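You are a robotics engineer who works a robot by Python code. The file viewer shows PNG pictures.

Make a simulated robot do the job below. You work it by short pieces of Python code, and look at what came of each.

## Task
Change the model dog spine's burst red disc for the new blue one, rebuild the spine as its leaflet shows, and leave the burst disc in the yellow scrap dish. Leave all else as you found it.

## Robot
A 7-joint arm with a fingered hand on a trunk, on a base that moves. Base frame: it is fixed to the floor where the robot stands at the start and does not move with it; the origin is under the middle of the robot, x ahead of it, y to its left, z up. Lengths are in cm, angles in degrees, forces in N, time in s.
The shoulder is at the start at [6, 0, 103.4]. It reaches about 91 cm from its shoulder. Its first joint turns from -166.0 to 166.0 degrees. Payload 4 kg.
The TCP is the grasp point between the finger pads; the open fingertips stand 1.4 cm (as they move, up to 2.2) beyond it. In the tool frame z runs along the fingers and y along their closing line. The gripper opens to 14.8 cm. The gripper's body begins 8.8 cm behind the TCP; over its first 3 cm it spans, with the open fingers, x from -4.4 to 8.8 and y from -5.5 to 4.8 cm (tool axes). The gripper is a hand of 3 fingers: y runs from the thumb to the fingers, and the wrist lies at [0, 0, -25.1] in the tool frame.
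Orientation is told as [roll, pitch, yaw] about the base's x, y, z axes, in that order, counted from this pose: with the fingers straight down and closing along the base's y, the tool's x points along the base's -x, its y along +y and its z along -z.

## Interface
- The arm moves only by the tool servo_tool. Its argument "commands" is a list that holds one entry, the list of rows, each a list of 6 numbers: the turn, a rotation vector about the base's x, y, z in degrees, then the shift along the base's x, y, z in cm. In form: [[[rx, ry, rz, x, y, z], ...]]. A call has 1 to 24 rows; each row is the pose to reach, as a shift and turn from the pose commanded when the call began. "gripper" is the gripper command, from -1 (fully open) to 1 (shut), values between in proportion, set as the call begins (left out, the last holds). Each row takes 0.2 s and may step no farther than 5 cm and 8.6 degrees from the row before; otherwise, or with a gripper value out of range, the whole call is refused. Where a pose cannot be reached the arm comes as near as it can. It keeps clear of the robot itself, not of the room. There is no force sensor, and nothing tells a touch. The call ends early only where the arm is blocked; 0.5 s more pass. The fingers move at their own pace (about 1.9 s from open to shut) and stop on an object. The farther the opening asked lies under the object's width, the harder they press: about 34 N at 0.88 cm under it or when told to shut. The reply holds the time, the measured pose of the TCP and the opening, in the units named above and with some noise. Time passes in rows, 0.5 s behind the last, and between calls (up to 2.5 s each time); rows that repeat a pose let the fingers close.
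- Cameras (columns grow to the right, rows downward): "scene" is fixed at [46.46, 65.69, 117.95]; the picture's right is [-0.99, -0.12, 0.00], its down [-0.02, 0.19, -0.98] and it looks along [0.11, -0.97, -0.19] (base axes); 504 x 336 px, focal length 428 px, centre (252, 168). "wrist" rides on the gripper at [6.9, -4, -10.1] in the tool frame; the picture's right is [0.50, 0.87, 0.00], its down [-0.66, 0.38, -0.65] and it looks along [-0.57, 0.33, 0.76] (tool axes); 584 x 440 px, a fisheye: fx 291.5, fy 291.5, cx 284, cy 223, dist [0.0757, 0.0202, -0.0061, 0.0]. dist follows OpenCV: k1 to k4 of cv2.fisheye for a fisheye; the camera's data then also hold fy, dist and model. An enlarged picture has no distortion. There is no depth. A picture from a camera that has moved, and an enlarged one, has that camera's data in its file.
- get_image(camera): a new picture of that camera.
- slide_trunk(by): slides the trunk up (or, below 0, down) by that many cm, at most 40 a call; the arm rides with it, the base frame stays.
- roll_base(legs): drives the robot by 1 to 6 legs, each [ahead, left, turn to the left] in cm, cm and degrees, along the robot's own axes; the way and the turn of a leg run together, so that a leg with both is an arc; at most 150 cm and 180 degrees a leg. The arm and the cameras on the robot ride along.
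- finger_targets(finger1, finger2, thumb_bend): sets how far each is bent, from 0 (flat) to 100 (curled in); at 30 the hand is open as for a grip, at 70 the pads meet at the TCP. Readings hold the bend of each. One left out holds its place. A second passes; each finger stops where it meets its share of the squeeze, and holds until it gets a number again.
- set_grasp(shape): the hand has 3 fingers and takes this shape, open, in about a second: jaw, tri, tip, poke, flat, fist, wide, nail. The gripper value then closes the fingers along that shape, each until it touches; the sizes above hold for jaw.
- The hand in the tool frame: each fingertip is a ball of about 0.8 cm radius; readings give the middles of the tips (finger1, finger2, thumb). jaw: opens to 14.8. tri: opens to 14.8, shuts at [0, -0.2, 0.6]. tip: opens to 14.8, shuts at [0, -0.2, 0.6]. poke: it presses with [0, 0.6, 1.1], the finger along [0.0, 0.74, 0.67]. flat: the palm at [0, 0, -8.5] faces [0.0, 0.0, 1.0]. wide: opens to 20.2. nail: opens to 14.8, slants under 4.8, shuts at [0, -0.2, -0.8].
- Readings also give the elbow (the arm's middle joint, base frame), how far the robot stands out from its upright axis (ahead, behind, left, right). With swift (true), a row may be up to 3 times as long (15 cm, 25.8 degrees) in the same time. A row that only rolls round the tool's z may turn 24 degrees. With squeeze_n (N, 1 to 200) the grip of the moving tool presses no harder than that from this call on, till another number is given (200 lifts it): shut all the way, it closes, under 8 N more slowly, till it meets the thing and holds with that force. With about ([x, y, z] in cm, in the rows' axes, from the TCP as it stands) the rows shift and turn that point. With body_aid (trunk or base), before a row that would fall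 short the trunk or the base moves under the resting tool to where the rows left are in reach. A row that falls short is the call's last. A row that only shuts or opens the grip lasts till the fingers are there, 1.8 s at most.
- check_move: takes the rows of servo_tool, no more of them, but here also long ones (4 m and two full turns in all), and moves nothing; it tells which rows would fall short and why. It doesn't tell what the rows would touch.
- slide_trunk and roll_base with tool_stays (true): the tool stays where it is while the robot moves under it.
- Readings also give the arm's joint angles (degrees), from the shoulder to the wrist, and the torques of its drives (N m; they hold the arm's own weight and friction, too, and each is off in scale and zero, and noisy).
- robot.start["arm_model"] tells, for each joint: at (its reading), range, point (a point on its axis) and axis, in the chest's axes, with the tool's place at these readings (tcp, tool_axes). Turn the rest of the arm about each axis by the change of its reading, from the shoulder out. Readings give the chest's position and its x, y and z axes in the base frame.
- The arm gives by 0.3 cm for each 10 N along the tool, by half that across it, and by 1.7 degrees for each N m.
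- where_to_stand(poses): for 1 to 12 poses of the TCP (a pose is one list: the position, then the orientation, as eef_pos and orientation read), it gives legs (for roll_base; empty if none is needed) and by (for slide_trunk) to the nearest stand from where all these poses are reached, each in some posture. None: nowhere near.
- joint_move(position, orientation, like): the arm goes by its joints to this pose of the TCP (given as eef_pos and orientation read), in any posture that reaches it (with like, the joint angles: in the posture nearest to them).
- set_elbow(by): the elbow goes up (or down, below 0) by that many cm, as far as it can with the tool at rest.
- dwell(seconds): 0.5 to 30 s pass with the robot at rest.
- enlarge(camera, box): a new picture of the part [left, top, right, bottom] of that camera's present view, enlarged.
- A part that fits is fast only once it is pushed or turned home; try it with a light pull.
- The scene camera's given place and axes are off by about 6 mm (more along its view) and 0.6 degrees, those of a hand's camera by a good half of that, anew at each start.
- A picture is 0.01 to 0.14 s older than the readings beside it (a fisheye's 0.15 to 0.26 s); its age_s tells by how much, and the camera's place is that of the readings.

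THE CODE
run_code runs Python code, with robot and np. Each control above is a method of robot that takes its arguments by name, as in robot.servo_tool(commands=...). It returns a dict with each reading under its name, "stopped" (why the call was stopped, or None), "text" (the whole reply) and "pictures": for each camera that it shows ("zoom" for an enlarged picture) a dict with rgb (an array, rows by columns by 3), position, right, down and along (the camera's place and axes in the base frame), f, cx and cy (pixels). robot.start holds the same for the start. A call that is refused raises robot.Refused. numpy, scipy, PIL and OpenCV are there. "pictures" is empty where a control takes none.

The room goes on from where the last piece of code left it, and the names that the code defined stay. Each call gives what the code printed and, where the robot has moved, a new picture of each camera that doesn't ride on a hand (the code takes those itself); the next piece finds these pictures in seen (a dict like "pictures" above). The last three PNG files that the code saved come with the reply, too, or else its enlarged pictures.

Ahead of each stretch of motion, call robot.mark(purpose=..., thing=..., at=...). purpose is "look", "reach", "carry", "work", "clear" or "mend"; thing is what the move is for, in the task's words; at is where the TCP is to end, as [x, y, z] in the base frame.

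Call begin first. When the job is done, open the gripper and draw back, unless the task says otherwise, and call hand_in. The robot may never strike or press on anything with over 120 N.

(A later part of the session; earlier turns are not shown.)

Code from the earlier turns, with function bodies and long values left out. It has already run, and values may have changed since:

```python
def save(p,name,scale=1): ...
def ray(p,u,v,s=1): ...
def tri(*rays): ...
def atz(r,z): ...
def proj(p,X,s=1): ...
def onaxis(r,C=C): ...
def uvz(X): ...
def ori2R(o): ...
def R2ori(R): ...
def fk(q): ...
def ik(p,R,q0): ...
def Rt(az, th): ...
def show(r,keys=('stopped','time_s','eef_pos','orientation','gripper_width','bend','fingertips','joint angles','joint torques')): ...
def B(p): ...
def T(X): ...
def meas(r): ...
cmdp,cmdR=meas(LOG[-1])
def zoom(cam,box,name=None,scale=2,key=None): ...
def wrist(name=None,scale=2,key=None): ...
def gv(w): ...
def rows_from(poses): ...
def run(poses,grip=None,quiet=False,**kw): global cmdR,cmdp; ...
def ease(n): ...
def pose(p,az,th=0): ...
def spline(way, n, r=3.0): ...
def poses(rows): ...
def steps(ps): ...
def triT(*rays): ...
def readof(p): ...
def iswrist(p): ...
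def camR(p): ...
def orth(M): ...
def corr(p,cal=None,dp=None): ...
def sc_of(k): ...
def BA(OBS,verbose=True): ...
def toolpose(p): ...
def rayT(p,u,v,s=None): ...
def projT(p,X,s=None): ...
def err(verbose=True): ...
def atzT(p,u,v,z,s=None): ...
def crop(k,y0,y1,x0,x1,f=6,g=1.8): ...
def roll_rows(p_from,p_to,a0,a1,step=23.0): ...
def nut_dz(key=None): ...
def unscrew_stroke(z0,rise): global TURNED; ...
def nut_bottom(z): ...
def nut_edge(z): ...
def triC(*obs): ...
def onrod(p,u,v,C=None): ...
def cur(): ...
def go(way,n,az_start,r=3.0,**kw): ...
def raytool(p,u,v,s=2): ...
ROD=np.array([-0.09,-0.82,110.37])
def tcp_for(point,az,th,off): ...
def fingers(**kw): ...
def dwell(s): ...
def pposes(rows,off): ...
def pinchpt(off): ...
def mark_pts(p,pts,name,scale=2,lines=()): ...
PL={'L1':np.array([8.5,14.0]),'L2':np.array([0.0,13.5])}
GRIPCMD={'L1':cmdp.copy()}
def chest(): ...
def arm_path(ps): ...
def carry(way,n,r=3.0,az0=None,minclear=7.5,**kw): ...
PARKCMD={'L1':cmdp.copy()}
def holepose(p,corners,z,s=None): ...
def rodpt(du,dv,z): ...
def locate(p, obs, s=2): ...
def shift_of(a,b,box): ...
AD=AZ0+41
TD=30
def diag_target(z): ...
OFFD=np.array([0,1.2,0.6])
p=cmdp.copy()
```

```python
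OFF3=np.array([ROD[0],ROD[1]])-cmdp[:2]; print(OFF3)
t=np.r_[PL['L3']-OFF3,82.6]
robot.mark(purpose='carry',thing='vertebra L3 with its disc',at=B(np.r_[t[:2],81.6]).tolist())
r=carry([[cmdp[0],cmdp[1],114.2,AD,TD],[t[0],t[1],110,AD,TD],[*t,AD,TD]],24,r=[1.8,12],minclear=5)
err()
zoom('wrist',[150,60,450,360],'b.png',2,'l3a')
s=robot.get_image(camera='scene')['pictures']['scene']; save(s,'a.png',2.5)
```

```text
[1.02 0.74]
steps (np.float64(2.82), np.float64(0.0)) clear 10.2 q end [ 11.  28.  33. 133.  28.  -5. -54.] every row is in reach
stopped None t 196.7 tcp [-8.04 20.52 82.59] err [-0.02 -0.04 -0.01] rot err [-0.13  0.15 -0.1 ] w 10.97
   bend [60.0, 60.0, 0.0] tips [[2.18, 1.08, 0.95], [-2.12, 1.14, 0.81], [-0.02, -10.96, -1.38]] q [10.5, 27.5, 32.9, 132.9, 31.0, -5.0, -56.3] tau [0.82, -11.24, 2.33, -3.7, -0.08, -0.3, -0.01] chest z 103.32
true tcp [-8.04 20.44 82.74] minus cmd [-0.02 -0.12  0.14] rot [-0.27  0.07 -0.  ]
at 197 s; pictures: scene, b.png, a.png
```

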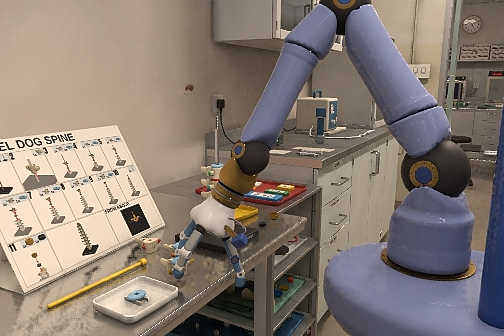

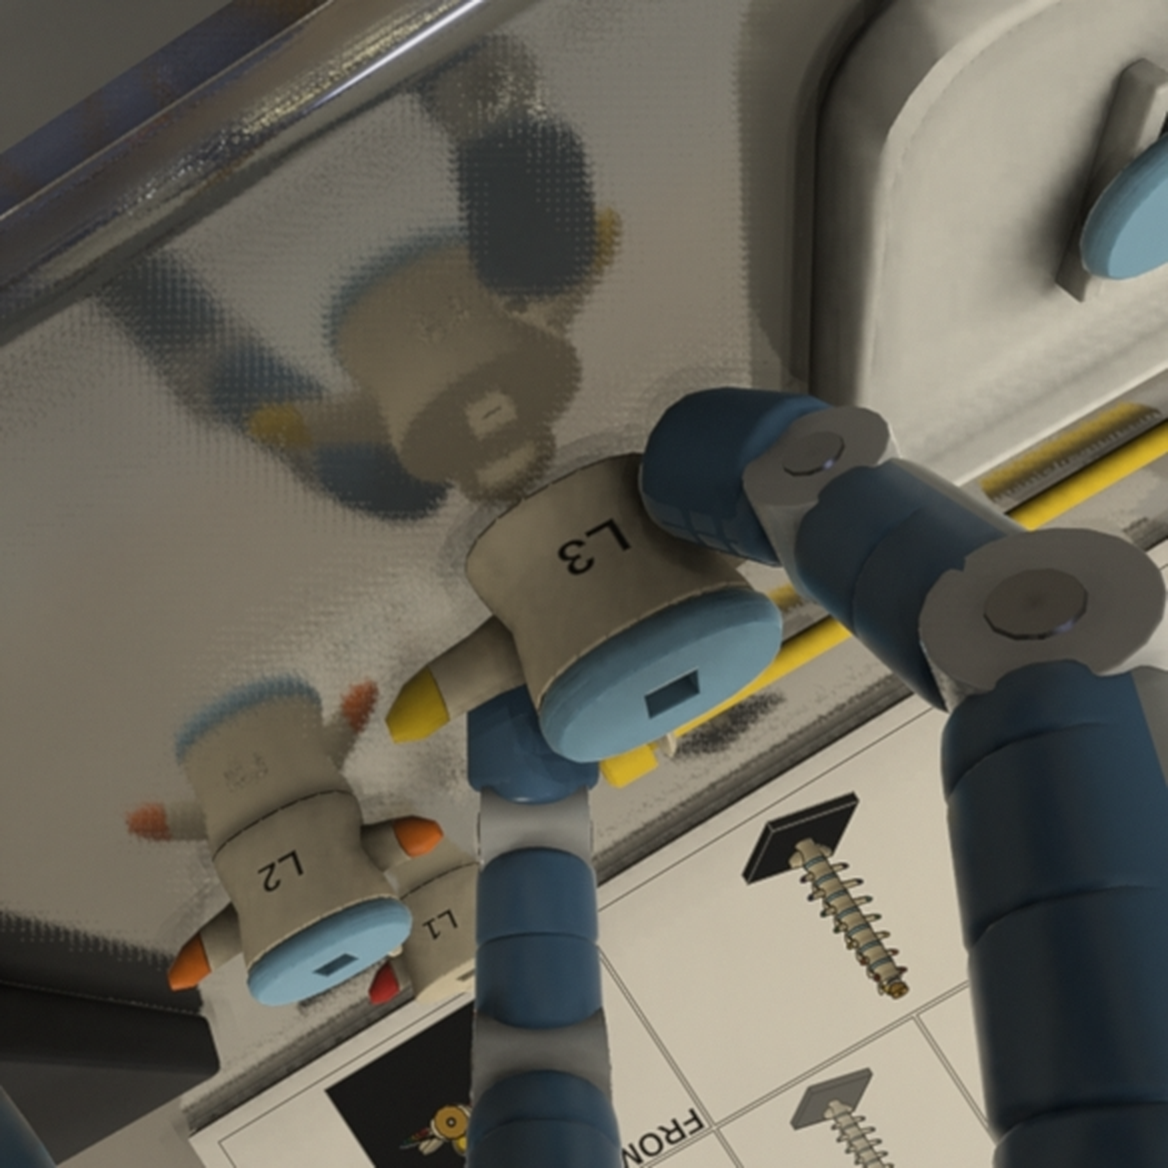

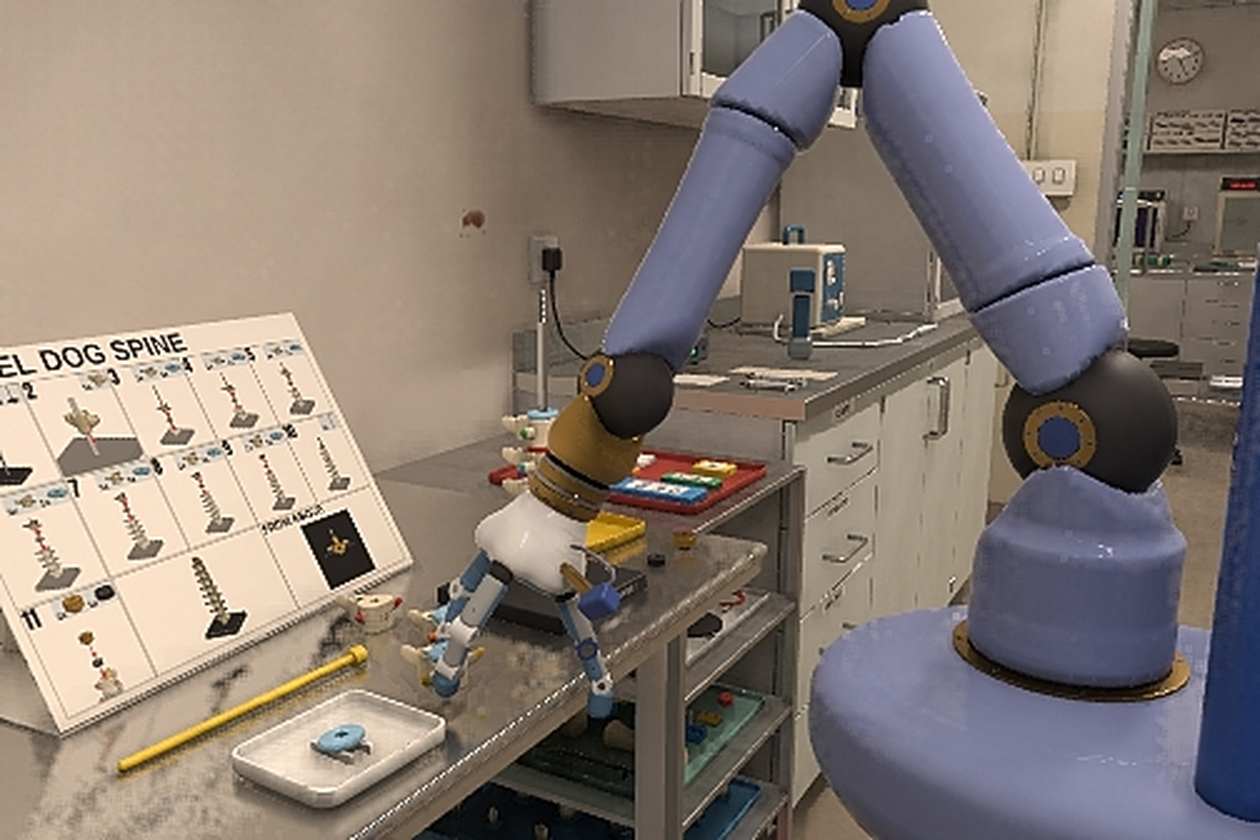

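```python
p0=cmdp.copy()
r=run([pose([p0[0],p0[1],z],AD,TD) for z in (82.2,81.85,81.65,81.53)])
e,er=err()
zoom('wrist',[190,90,390,290],'a.png',2,'l3b')
PARKCMD['L3']=cmdp.copy()
```

```text
stopped None t 197.7 tcp [-8.05 20.5  81.67] err [-0.03 -0.06  0.14] rot err [-0.06  0.08 -0.1 ] w 10.97
   bend [60.0, 60.0, 0.0] tips [[2.18, 1.08, 0.95], [-2.12, 1.14, 0.81], [-0.02, -10.96, -1.38]] q [10.9, 29.8, 33.4, 132.9, 30.1, -7.1, -56.4] tau [0.66, -11.33, 2.21, -3.87, -0.04, -0.26, -0.03] chest z 103.32
true tcp [-8.08 20.49 81.68] minus cmd [-0.06 -0.07  0.15] rot [-0.2   0.12 -0.04]
at 198 s; pictures: scene, a.png
```

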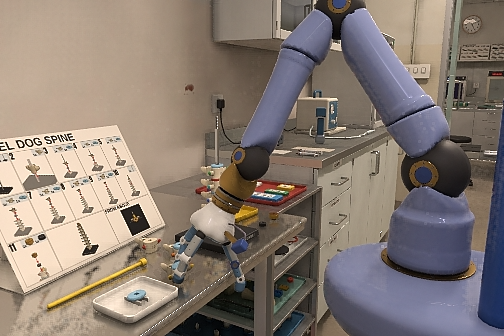

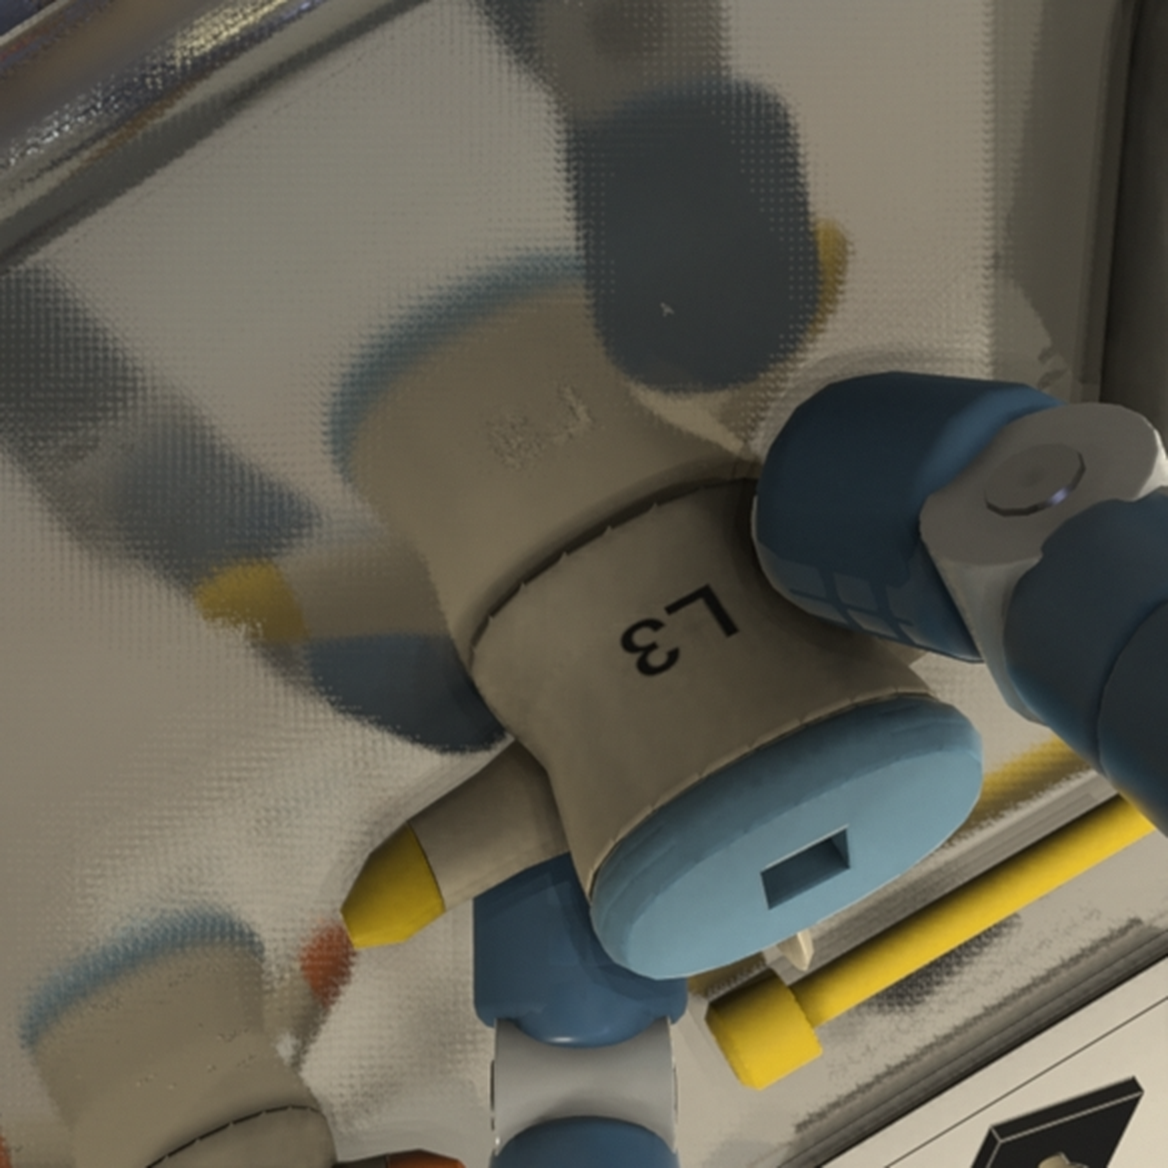

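```python
robot.mark(purpose='clear',thing='vertebra L3',at=B(cmdp+[0,0,5]).tolist())
fingers(finger1=57,finger2=57)
zoom('wrist',[190,90,390,290],'a.png',2,'l3c')
g=GRIPCMD['L3d']-[0,0,3.2]; e_=np.array([np.cos(np.radians(AD)),np.sin(np.radians(AD)),0])
robot.mark(purpose='reach',thing='vertebra L4 with its disc',at=B(g).tolist())
p0=cmdp.copy(); a=g-5*e_; 
r=carry([[p0[0],p0[1],90,AD,TD],[-7.5,8,101,AD,TD],[-6.5,-3.5,101.5,AD,TD],[a[0],a[1],101.5,AD,TD],[g[0],g[1],101.0,AD,TD],[g[0],g[1],99.9,AD,TD]],22,r=[3,6,2,1,0.8],minclear=3)
err()
zoom('wrist',[190,90,390,290],'b.png',2,'l4a')
zoom('scene',[172,118,262,185],'c.png',2.5,'l4s')
```

```text
t 199.0 bend [56.0, 56.0, 0.0] tips [[2.95, 1.7, 0.76], [-2.93, 1.66, 0.65], [-0.02, -10.96, -1.38]] stopped None
steps (np.float64(2.65), np.float64(0.0)) clear 5.8 q end [ 27.  12.  12. 110.  32.  45. -77.] every row is in reach
stopped None t 203.8 tcp [ -1.3   -1.52 100.1 ] err [-0.12  0.04  0.2 ] rot err [-0.13  0.15 -0.1 ] w 11.72
   bend [56.0, 56.0, 0.0] tips [[3.04, 1.7, 0.58], [-2.93, 1.66, 0.65], [-0.02, -10.96, -1.38]] q [30.8, 12.2, 16.0, 109.8, 30.4, 45.1, -75.4] tau [0.81, -10.99, 0.69, -6.12, 0.46, -0.21, -0.05] chest z 103.33
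true tcp [ -1.24  -1.79 100.06] minus cmd [-0.06 -0.23  0.16] rot [-0.24  0.05  0.01]
at 204 s; pictures: scene, a.png, b.png, c.png
```

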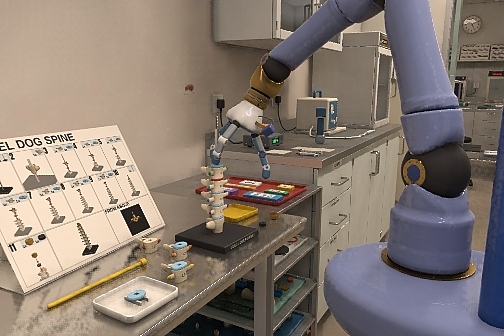

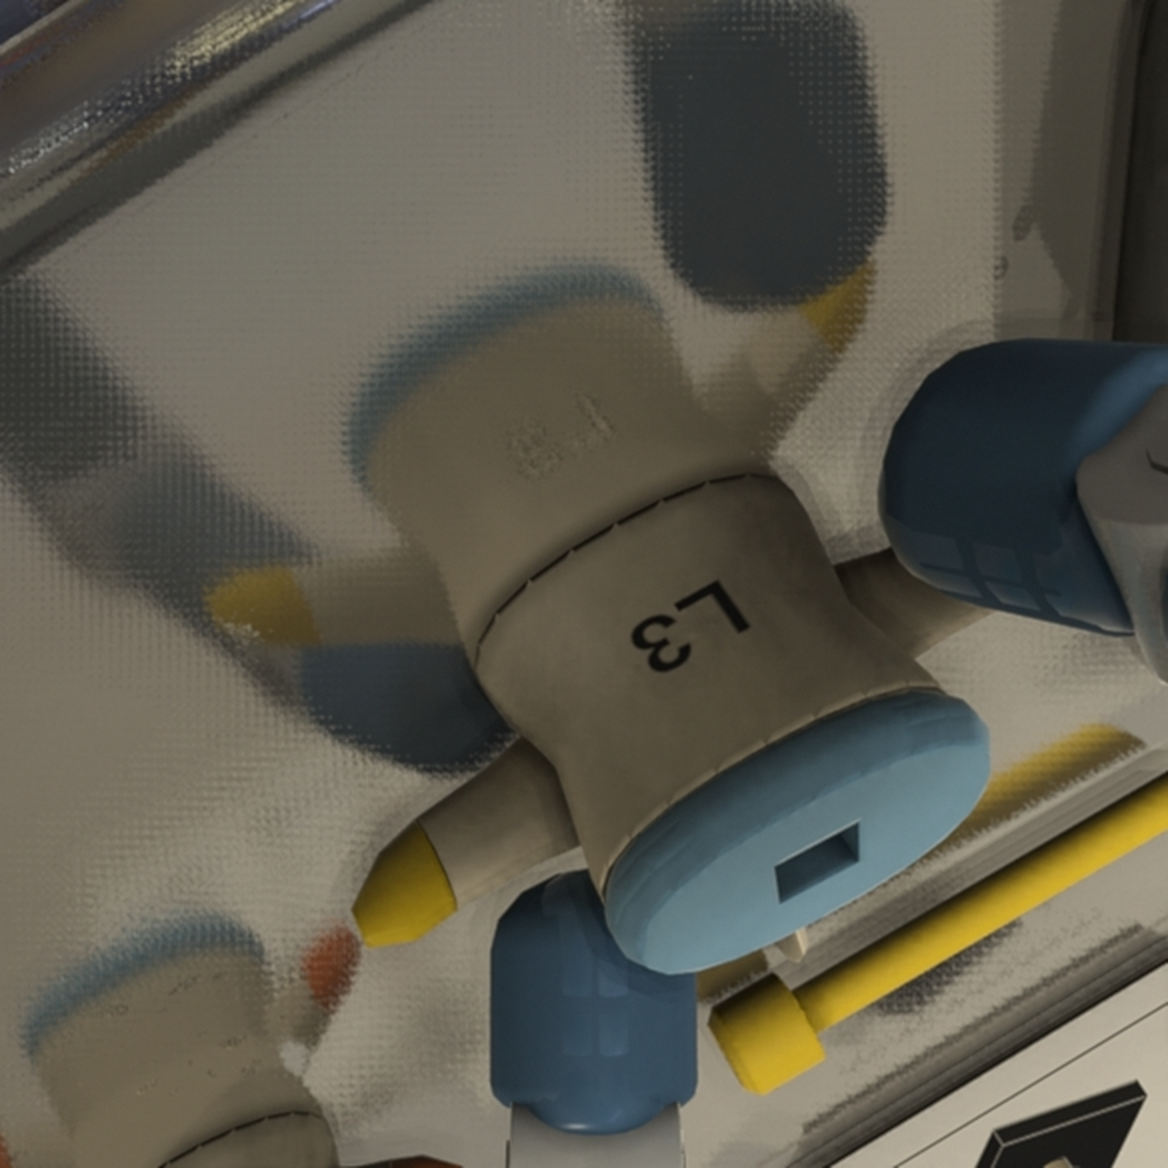

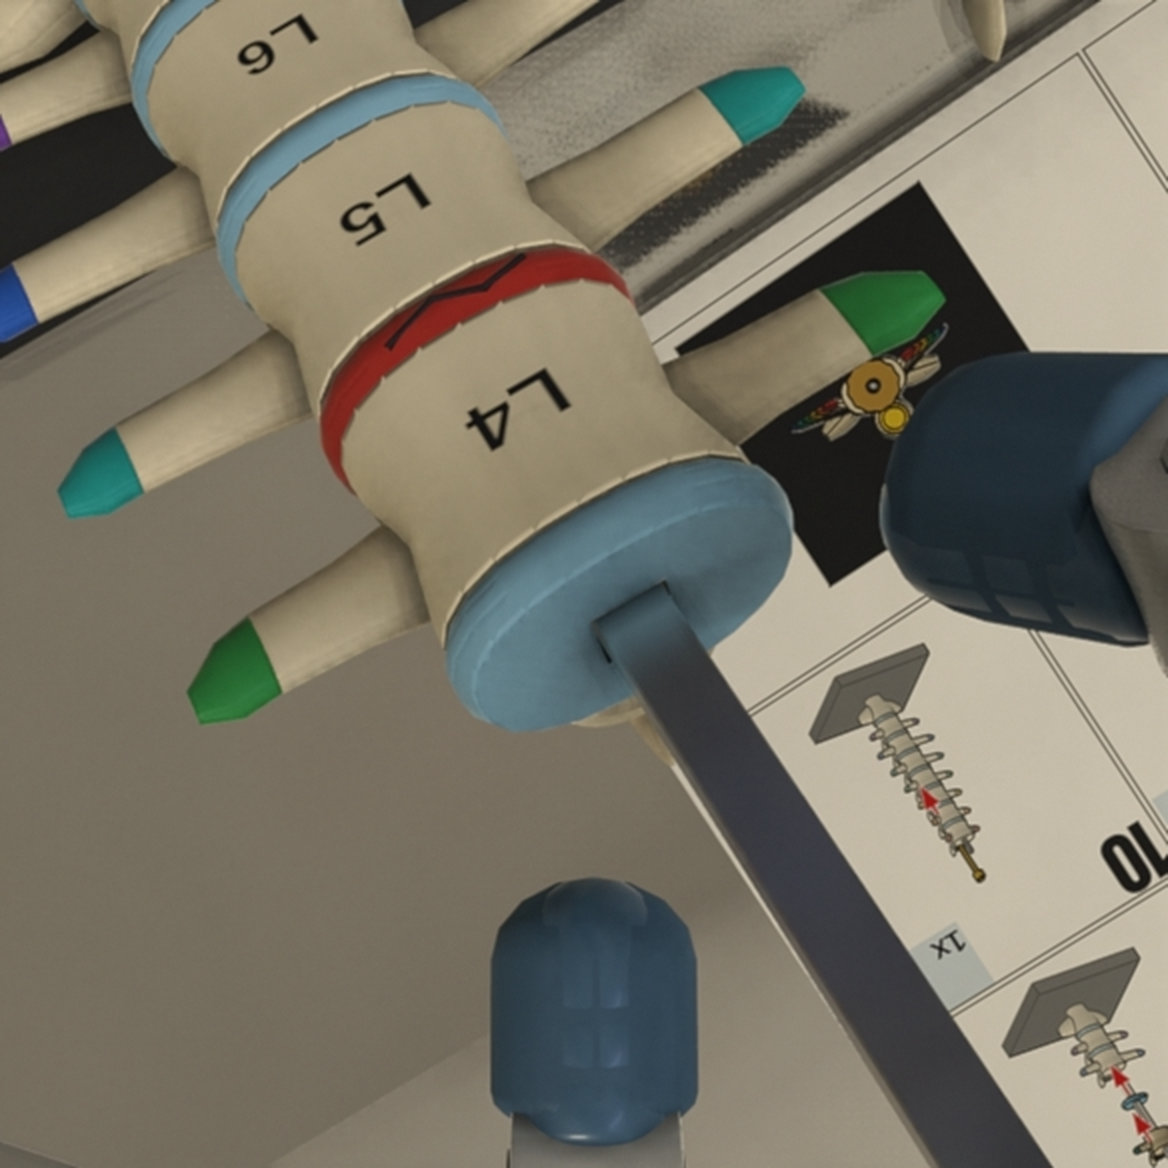

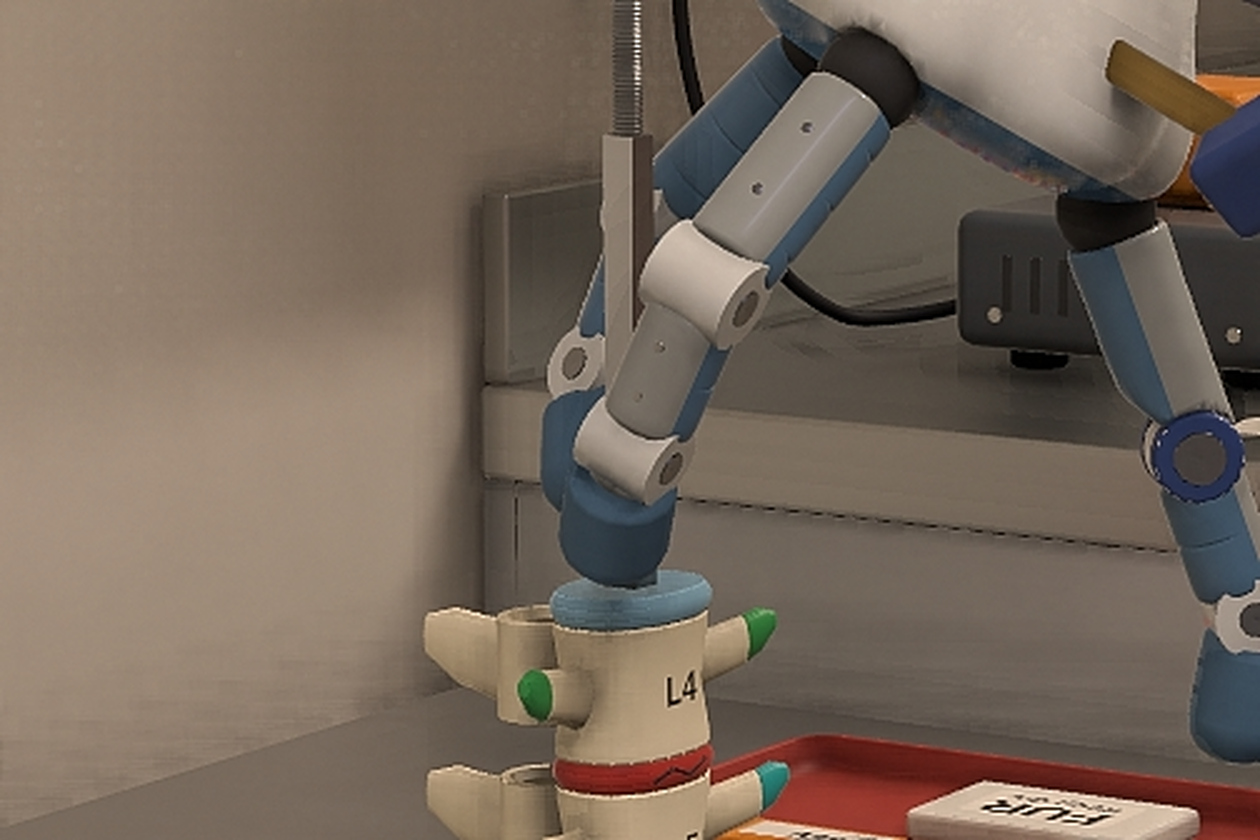

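```python
p0=cmdp.copy()
r=run([pose(p0+(g-p0)*s,AD,TD) for s in ease(5)])
err()
zoom('wrist',[190,90,390,290],'b.png',2,'l4b')
zoom('scene',[182,140,252,187],'c.png',2,'l4s')
```

```text
stopped None t 205.1 tcp [-1.18 -1.62 96.76] err [ 0.   -0.06  0.05] rot err [-0.05  0.22 -0.1 ] w 11.72
   bend [56.0, 56.0, 0.0] tips [[3.04, 1.7, 0.58], [-2.93, 1.66, 0.65], [-0.02, -10.96, -1.38]] q [31.0, 14.9, 16.4, 112.5, 32.3, 40.4, -78.8] tau [0.46, -11.33, 0.97, -5.87, 0.4, -0.16, -0.04] chest z 103.33
true tcp [-1.2  -1.68 96.93] minus cmd [-0.01 -0.12  0.22] rot [-0.07  0.06  0.09]
at 205 s; pictures: scene, b.png, c.png
```

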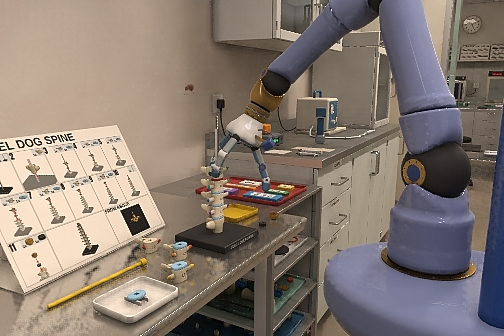

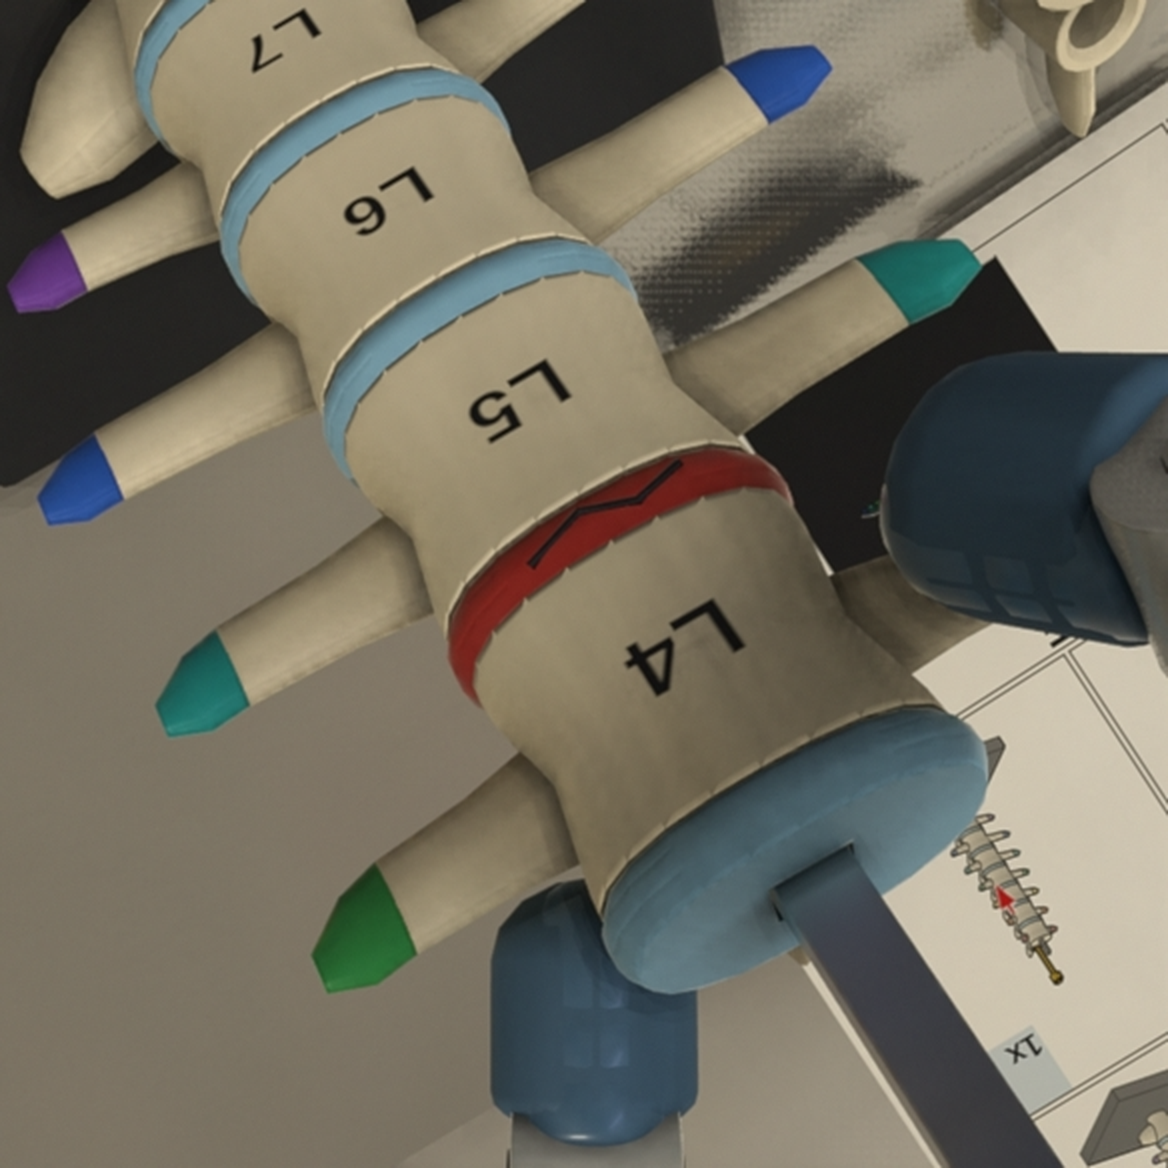

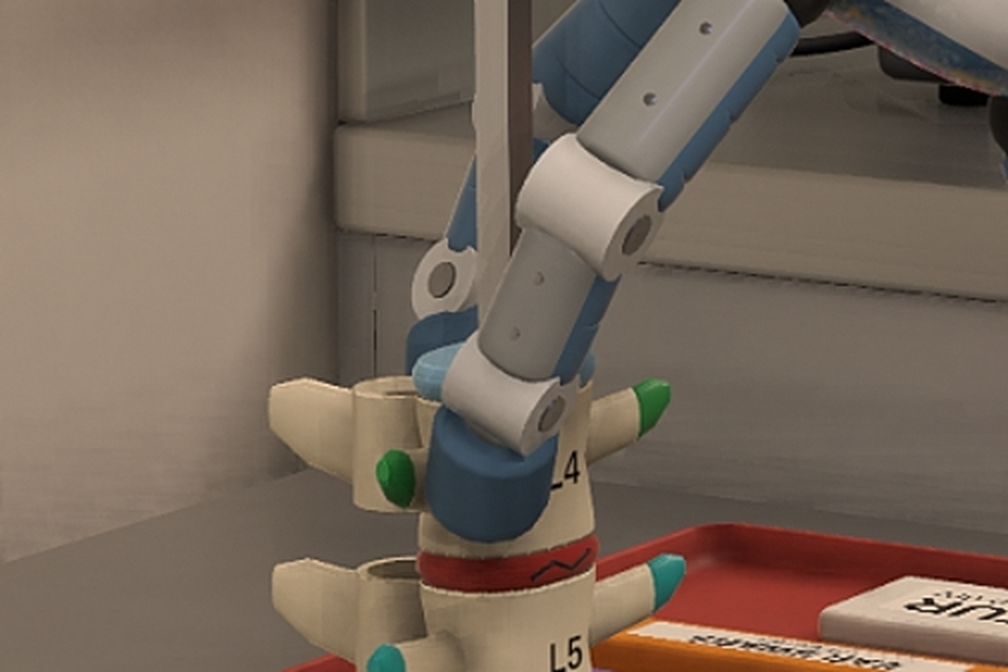

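```python
GRIPCMD['L4d']=cmdp.copy()
fingers(finger1=72,finger2=72)
zoom('wrist',[190,90,390,290],'a.png',2,'l4c')
robot.mark(purpose='carry',thing='vertebra L4 with its disc',at=B(np.r_[PL['L4']-OFF3,81.6]).tolist())
p0=cmdp.copy()
r=run([pose(p0+np.array([0,0,2.0])*s,AD,TD) for s in ease(5)])
err()
zoom('wrist',[190,90,390,290],'b.png',2,'l4d')
zoom('scene',[182,135,252,182],'c.png',2,'l4s')
```

```text
t 206.4 bend [60.0, 60.0, 0.0] tips [[2.19, 1.24, 0.82], [-2.14, 1.13, 0.89], [-0.02, -10.96, -1.38]] stopped None
stopped None t 207.8 tcp [-1.17 -1.57 98.86] err [ 0.01 -0.01  0.15] rot err [-0.13  0.15 -0.1 ] w 11.07
   bend [60.0, 60.0, 0.0] tips [[2.19, 1.24, 0.82], [-2.23, 1.12, 0.88], [-0.02, -10.96, -1.38]] q [30.8, 13.2, 16.0, 110.9, 31.1, 43.3, -76.6] tau [0.52, -10.92, 0.69, -6.36, 0.29, 0.16, -0.03] chest z 103.33
true tcp [-1.09 -1.81 98.85] minus cmd [ 0.09 -0.25  0.14] rot [-0.16  0.1  -0.06]
at 208 s; pictures: scene, a.png, b.png, c.png
```

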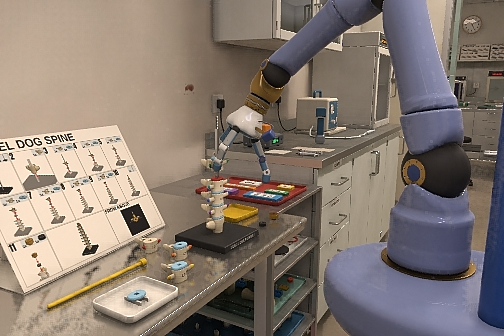

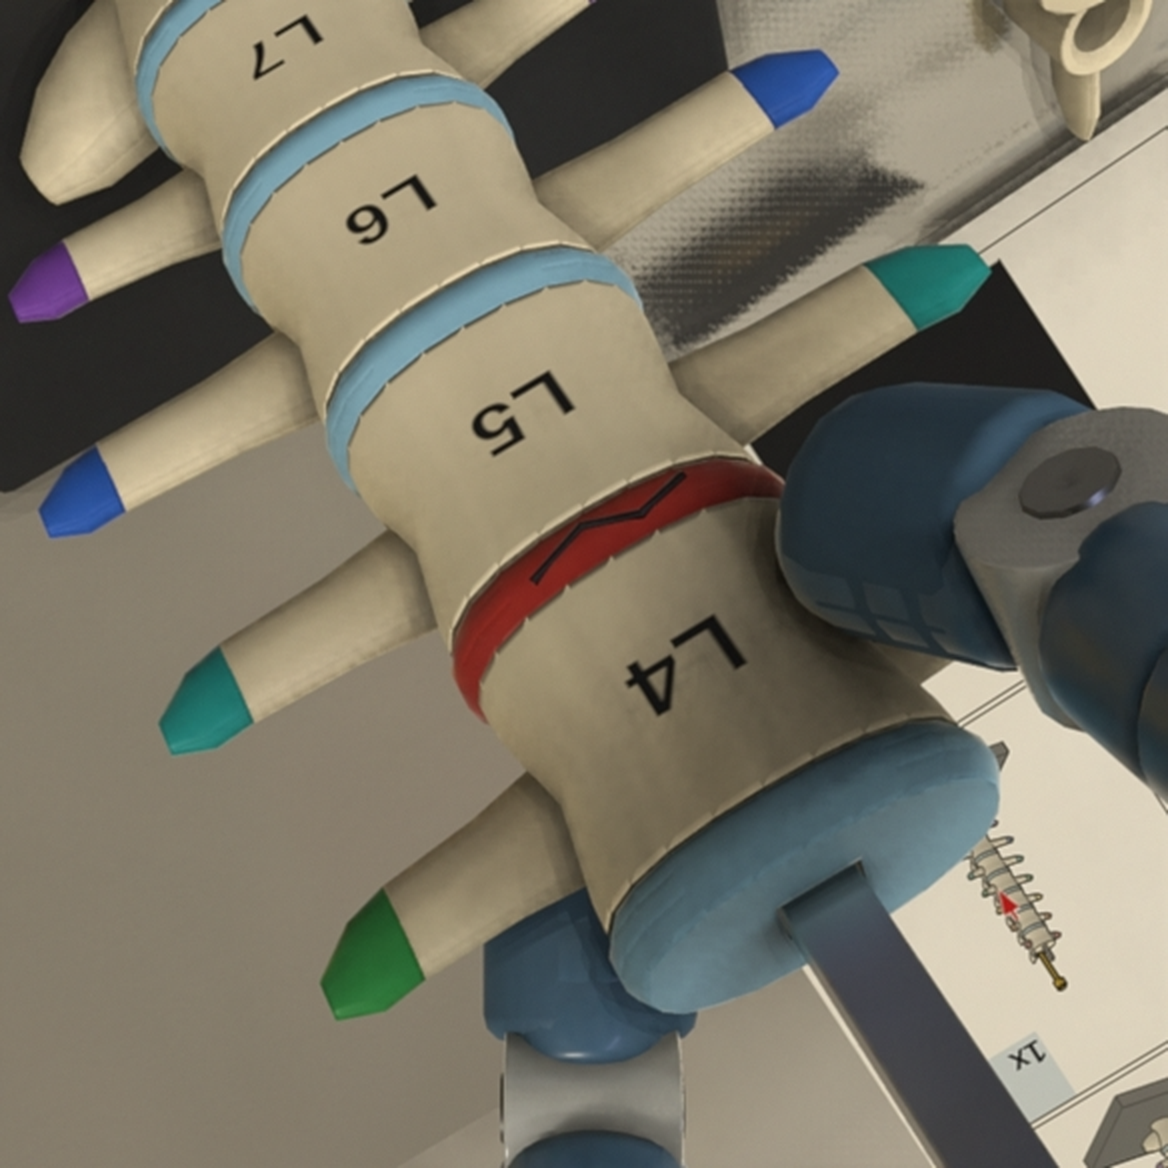

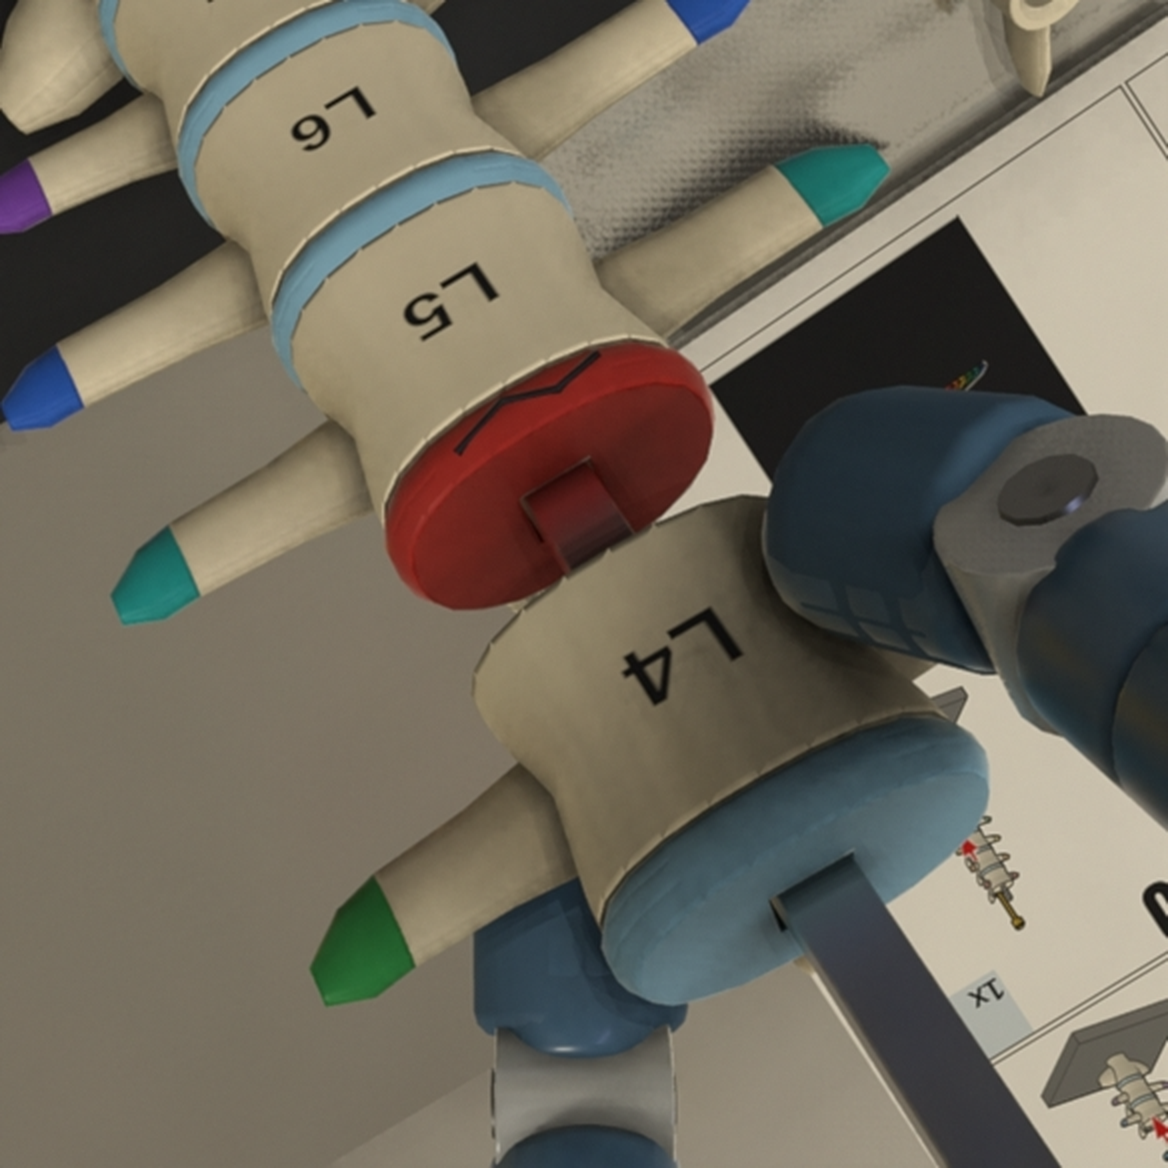

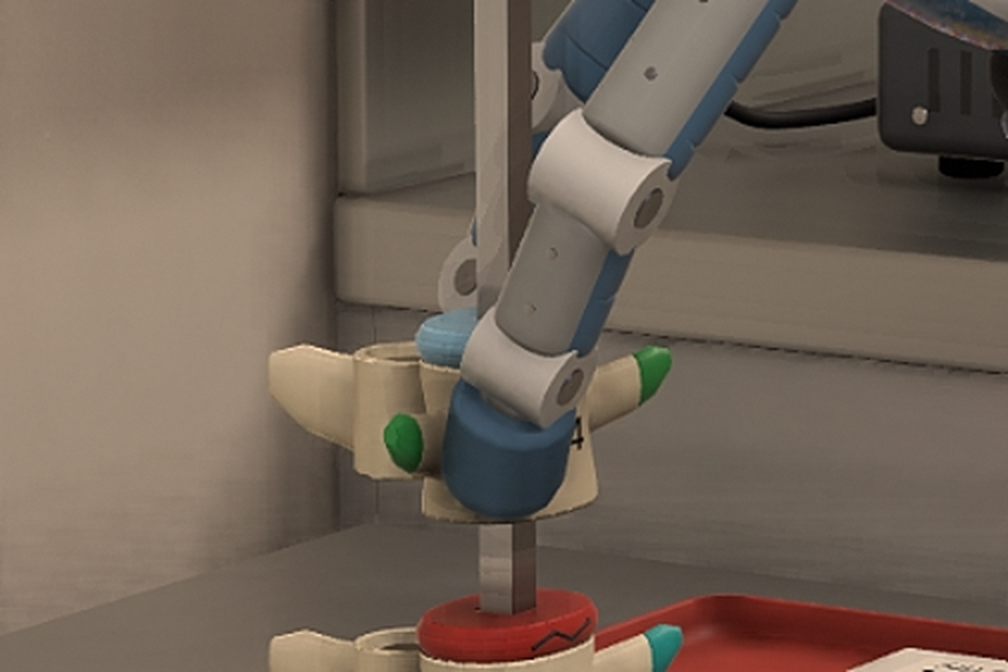

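```python
p0=cmdp.copy(); p1=np.r_[p0[:2],111.0]
r=run([pose(p0+(p1-p0)*s,AD,TD) for s in ease(14)])
err()
zoom('wrist',[190,90,390,290],'b.png',2,'l4e')
zoom('scene',[182,90,252,137],'c.png',2,'l4s2')
```

```text
stopped None t 210.9 tcp [ -1.33  -1.62 111.09] err [-0.15 -0.06  0.09] rot err [-0.13  0.15 -0.1 ] w 11.02
   bend [60.0, 61.0, 0.0] tips [[2.18, 1.04, 0.79], [-2.14, 1.11, 0.89], [-0.02, -10.96, -1.38]] q [29.8, 6.9, 14.5, 96.0, 25.8, 62.2, -65.4] tau [0.73, -10.3, 0.54, -6.75, 0.56, -0.3, -0.05] chest z 103.33
true tcp [ -1.2   -1.88 111.16] minus cmd [-0.02 -0.32  0.16] rot [-0.16  0.11  0.  ]
at 211 s; pictures: scene, b.png, c.png
```

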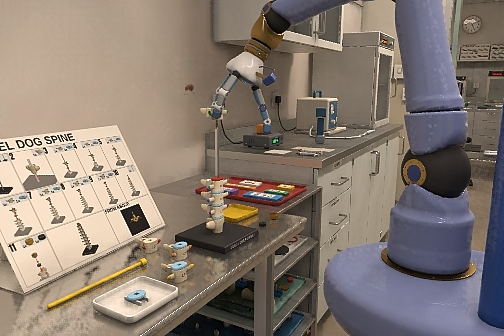

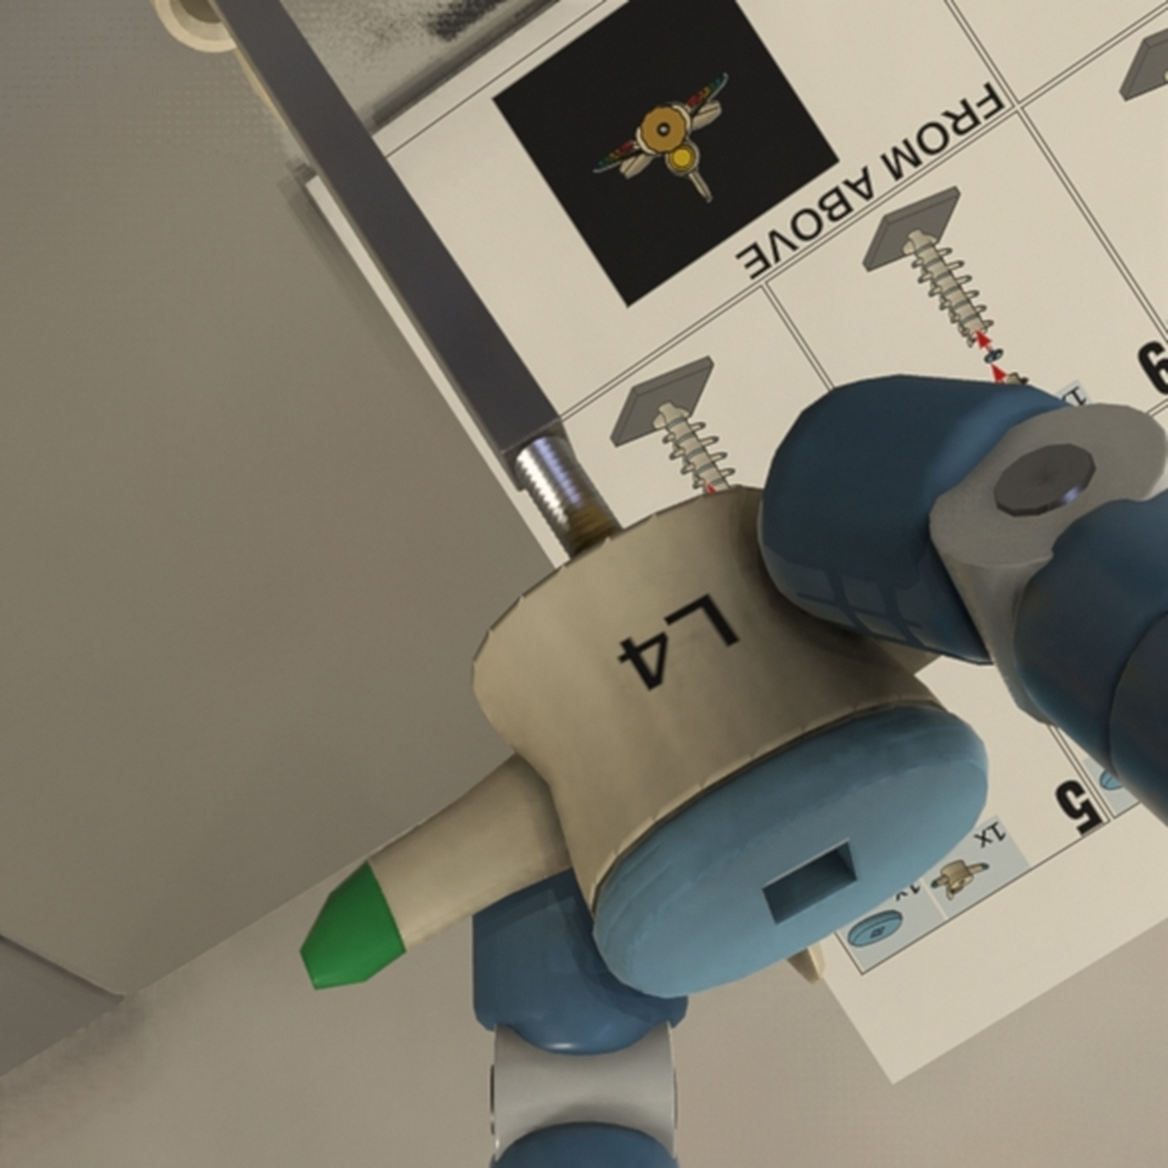

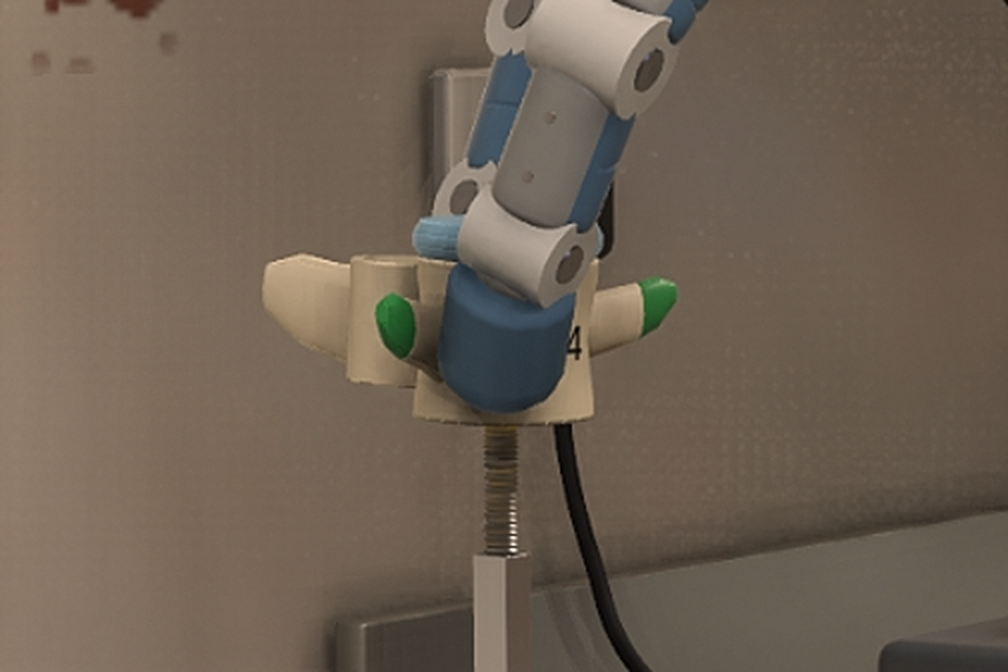

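```python
t=np.r_[PL['L4']-OFF3,82.3]
r=carry([[cmdp[0],cmdp[1],114.3,AD,TD],[t[0],t[1],112,AD,TD],[*t,AD,TD]],22,r=[1.5,7],minclear=5)
err()
zoom('wrist',[150,60,450,360],'b.png',2,'l4f')
zoom('scene',[140,210,260,300],'a.png',2.5)
```

```text
steps (np.float64(2.75), np.float64(0.0)) clear 10.8 q end [ 42.  32.  49. 137.  55.  -5. -99.] every row is in reach
stopped None t 215.7 tcp [-8.49 11.09 82.38] err [-0.06  0.03  0.08] rot err [-0.13  0.15 -0.1 ] w 11.02
   bend [60.0, 61.0, 0.0] tips [[2.18, 1.04, 0.79], [-2.16, 1.05, 0.83], [-0.02, -10.96, -1.38]] q [44.1, 33.6, 52.0, 137.1, 65.8, -6.7, -110.0] tau [0.79, -9.78, 3.56, -3.11, -0.07, 0.12, 0.02] chest z 103.33
true tcp [-8.45 10.84 82.43] minus cmd [-0.03 -0.22  0.13] rot [-0.25  0.07 -0.  ]
at 216 s; pictures: scene, b.png, a.png
```

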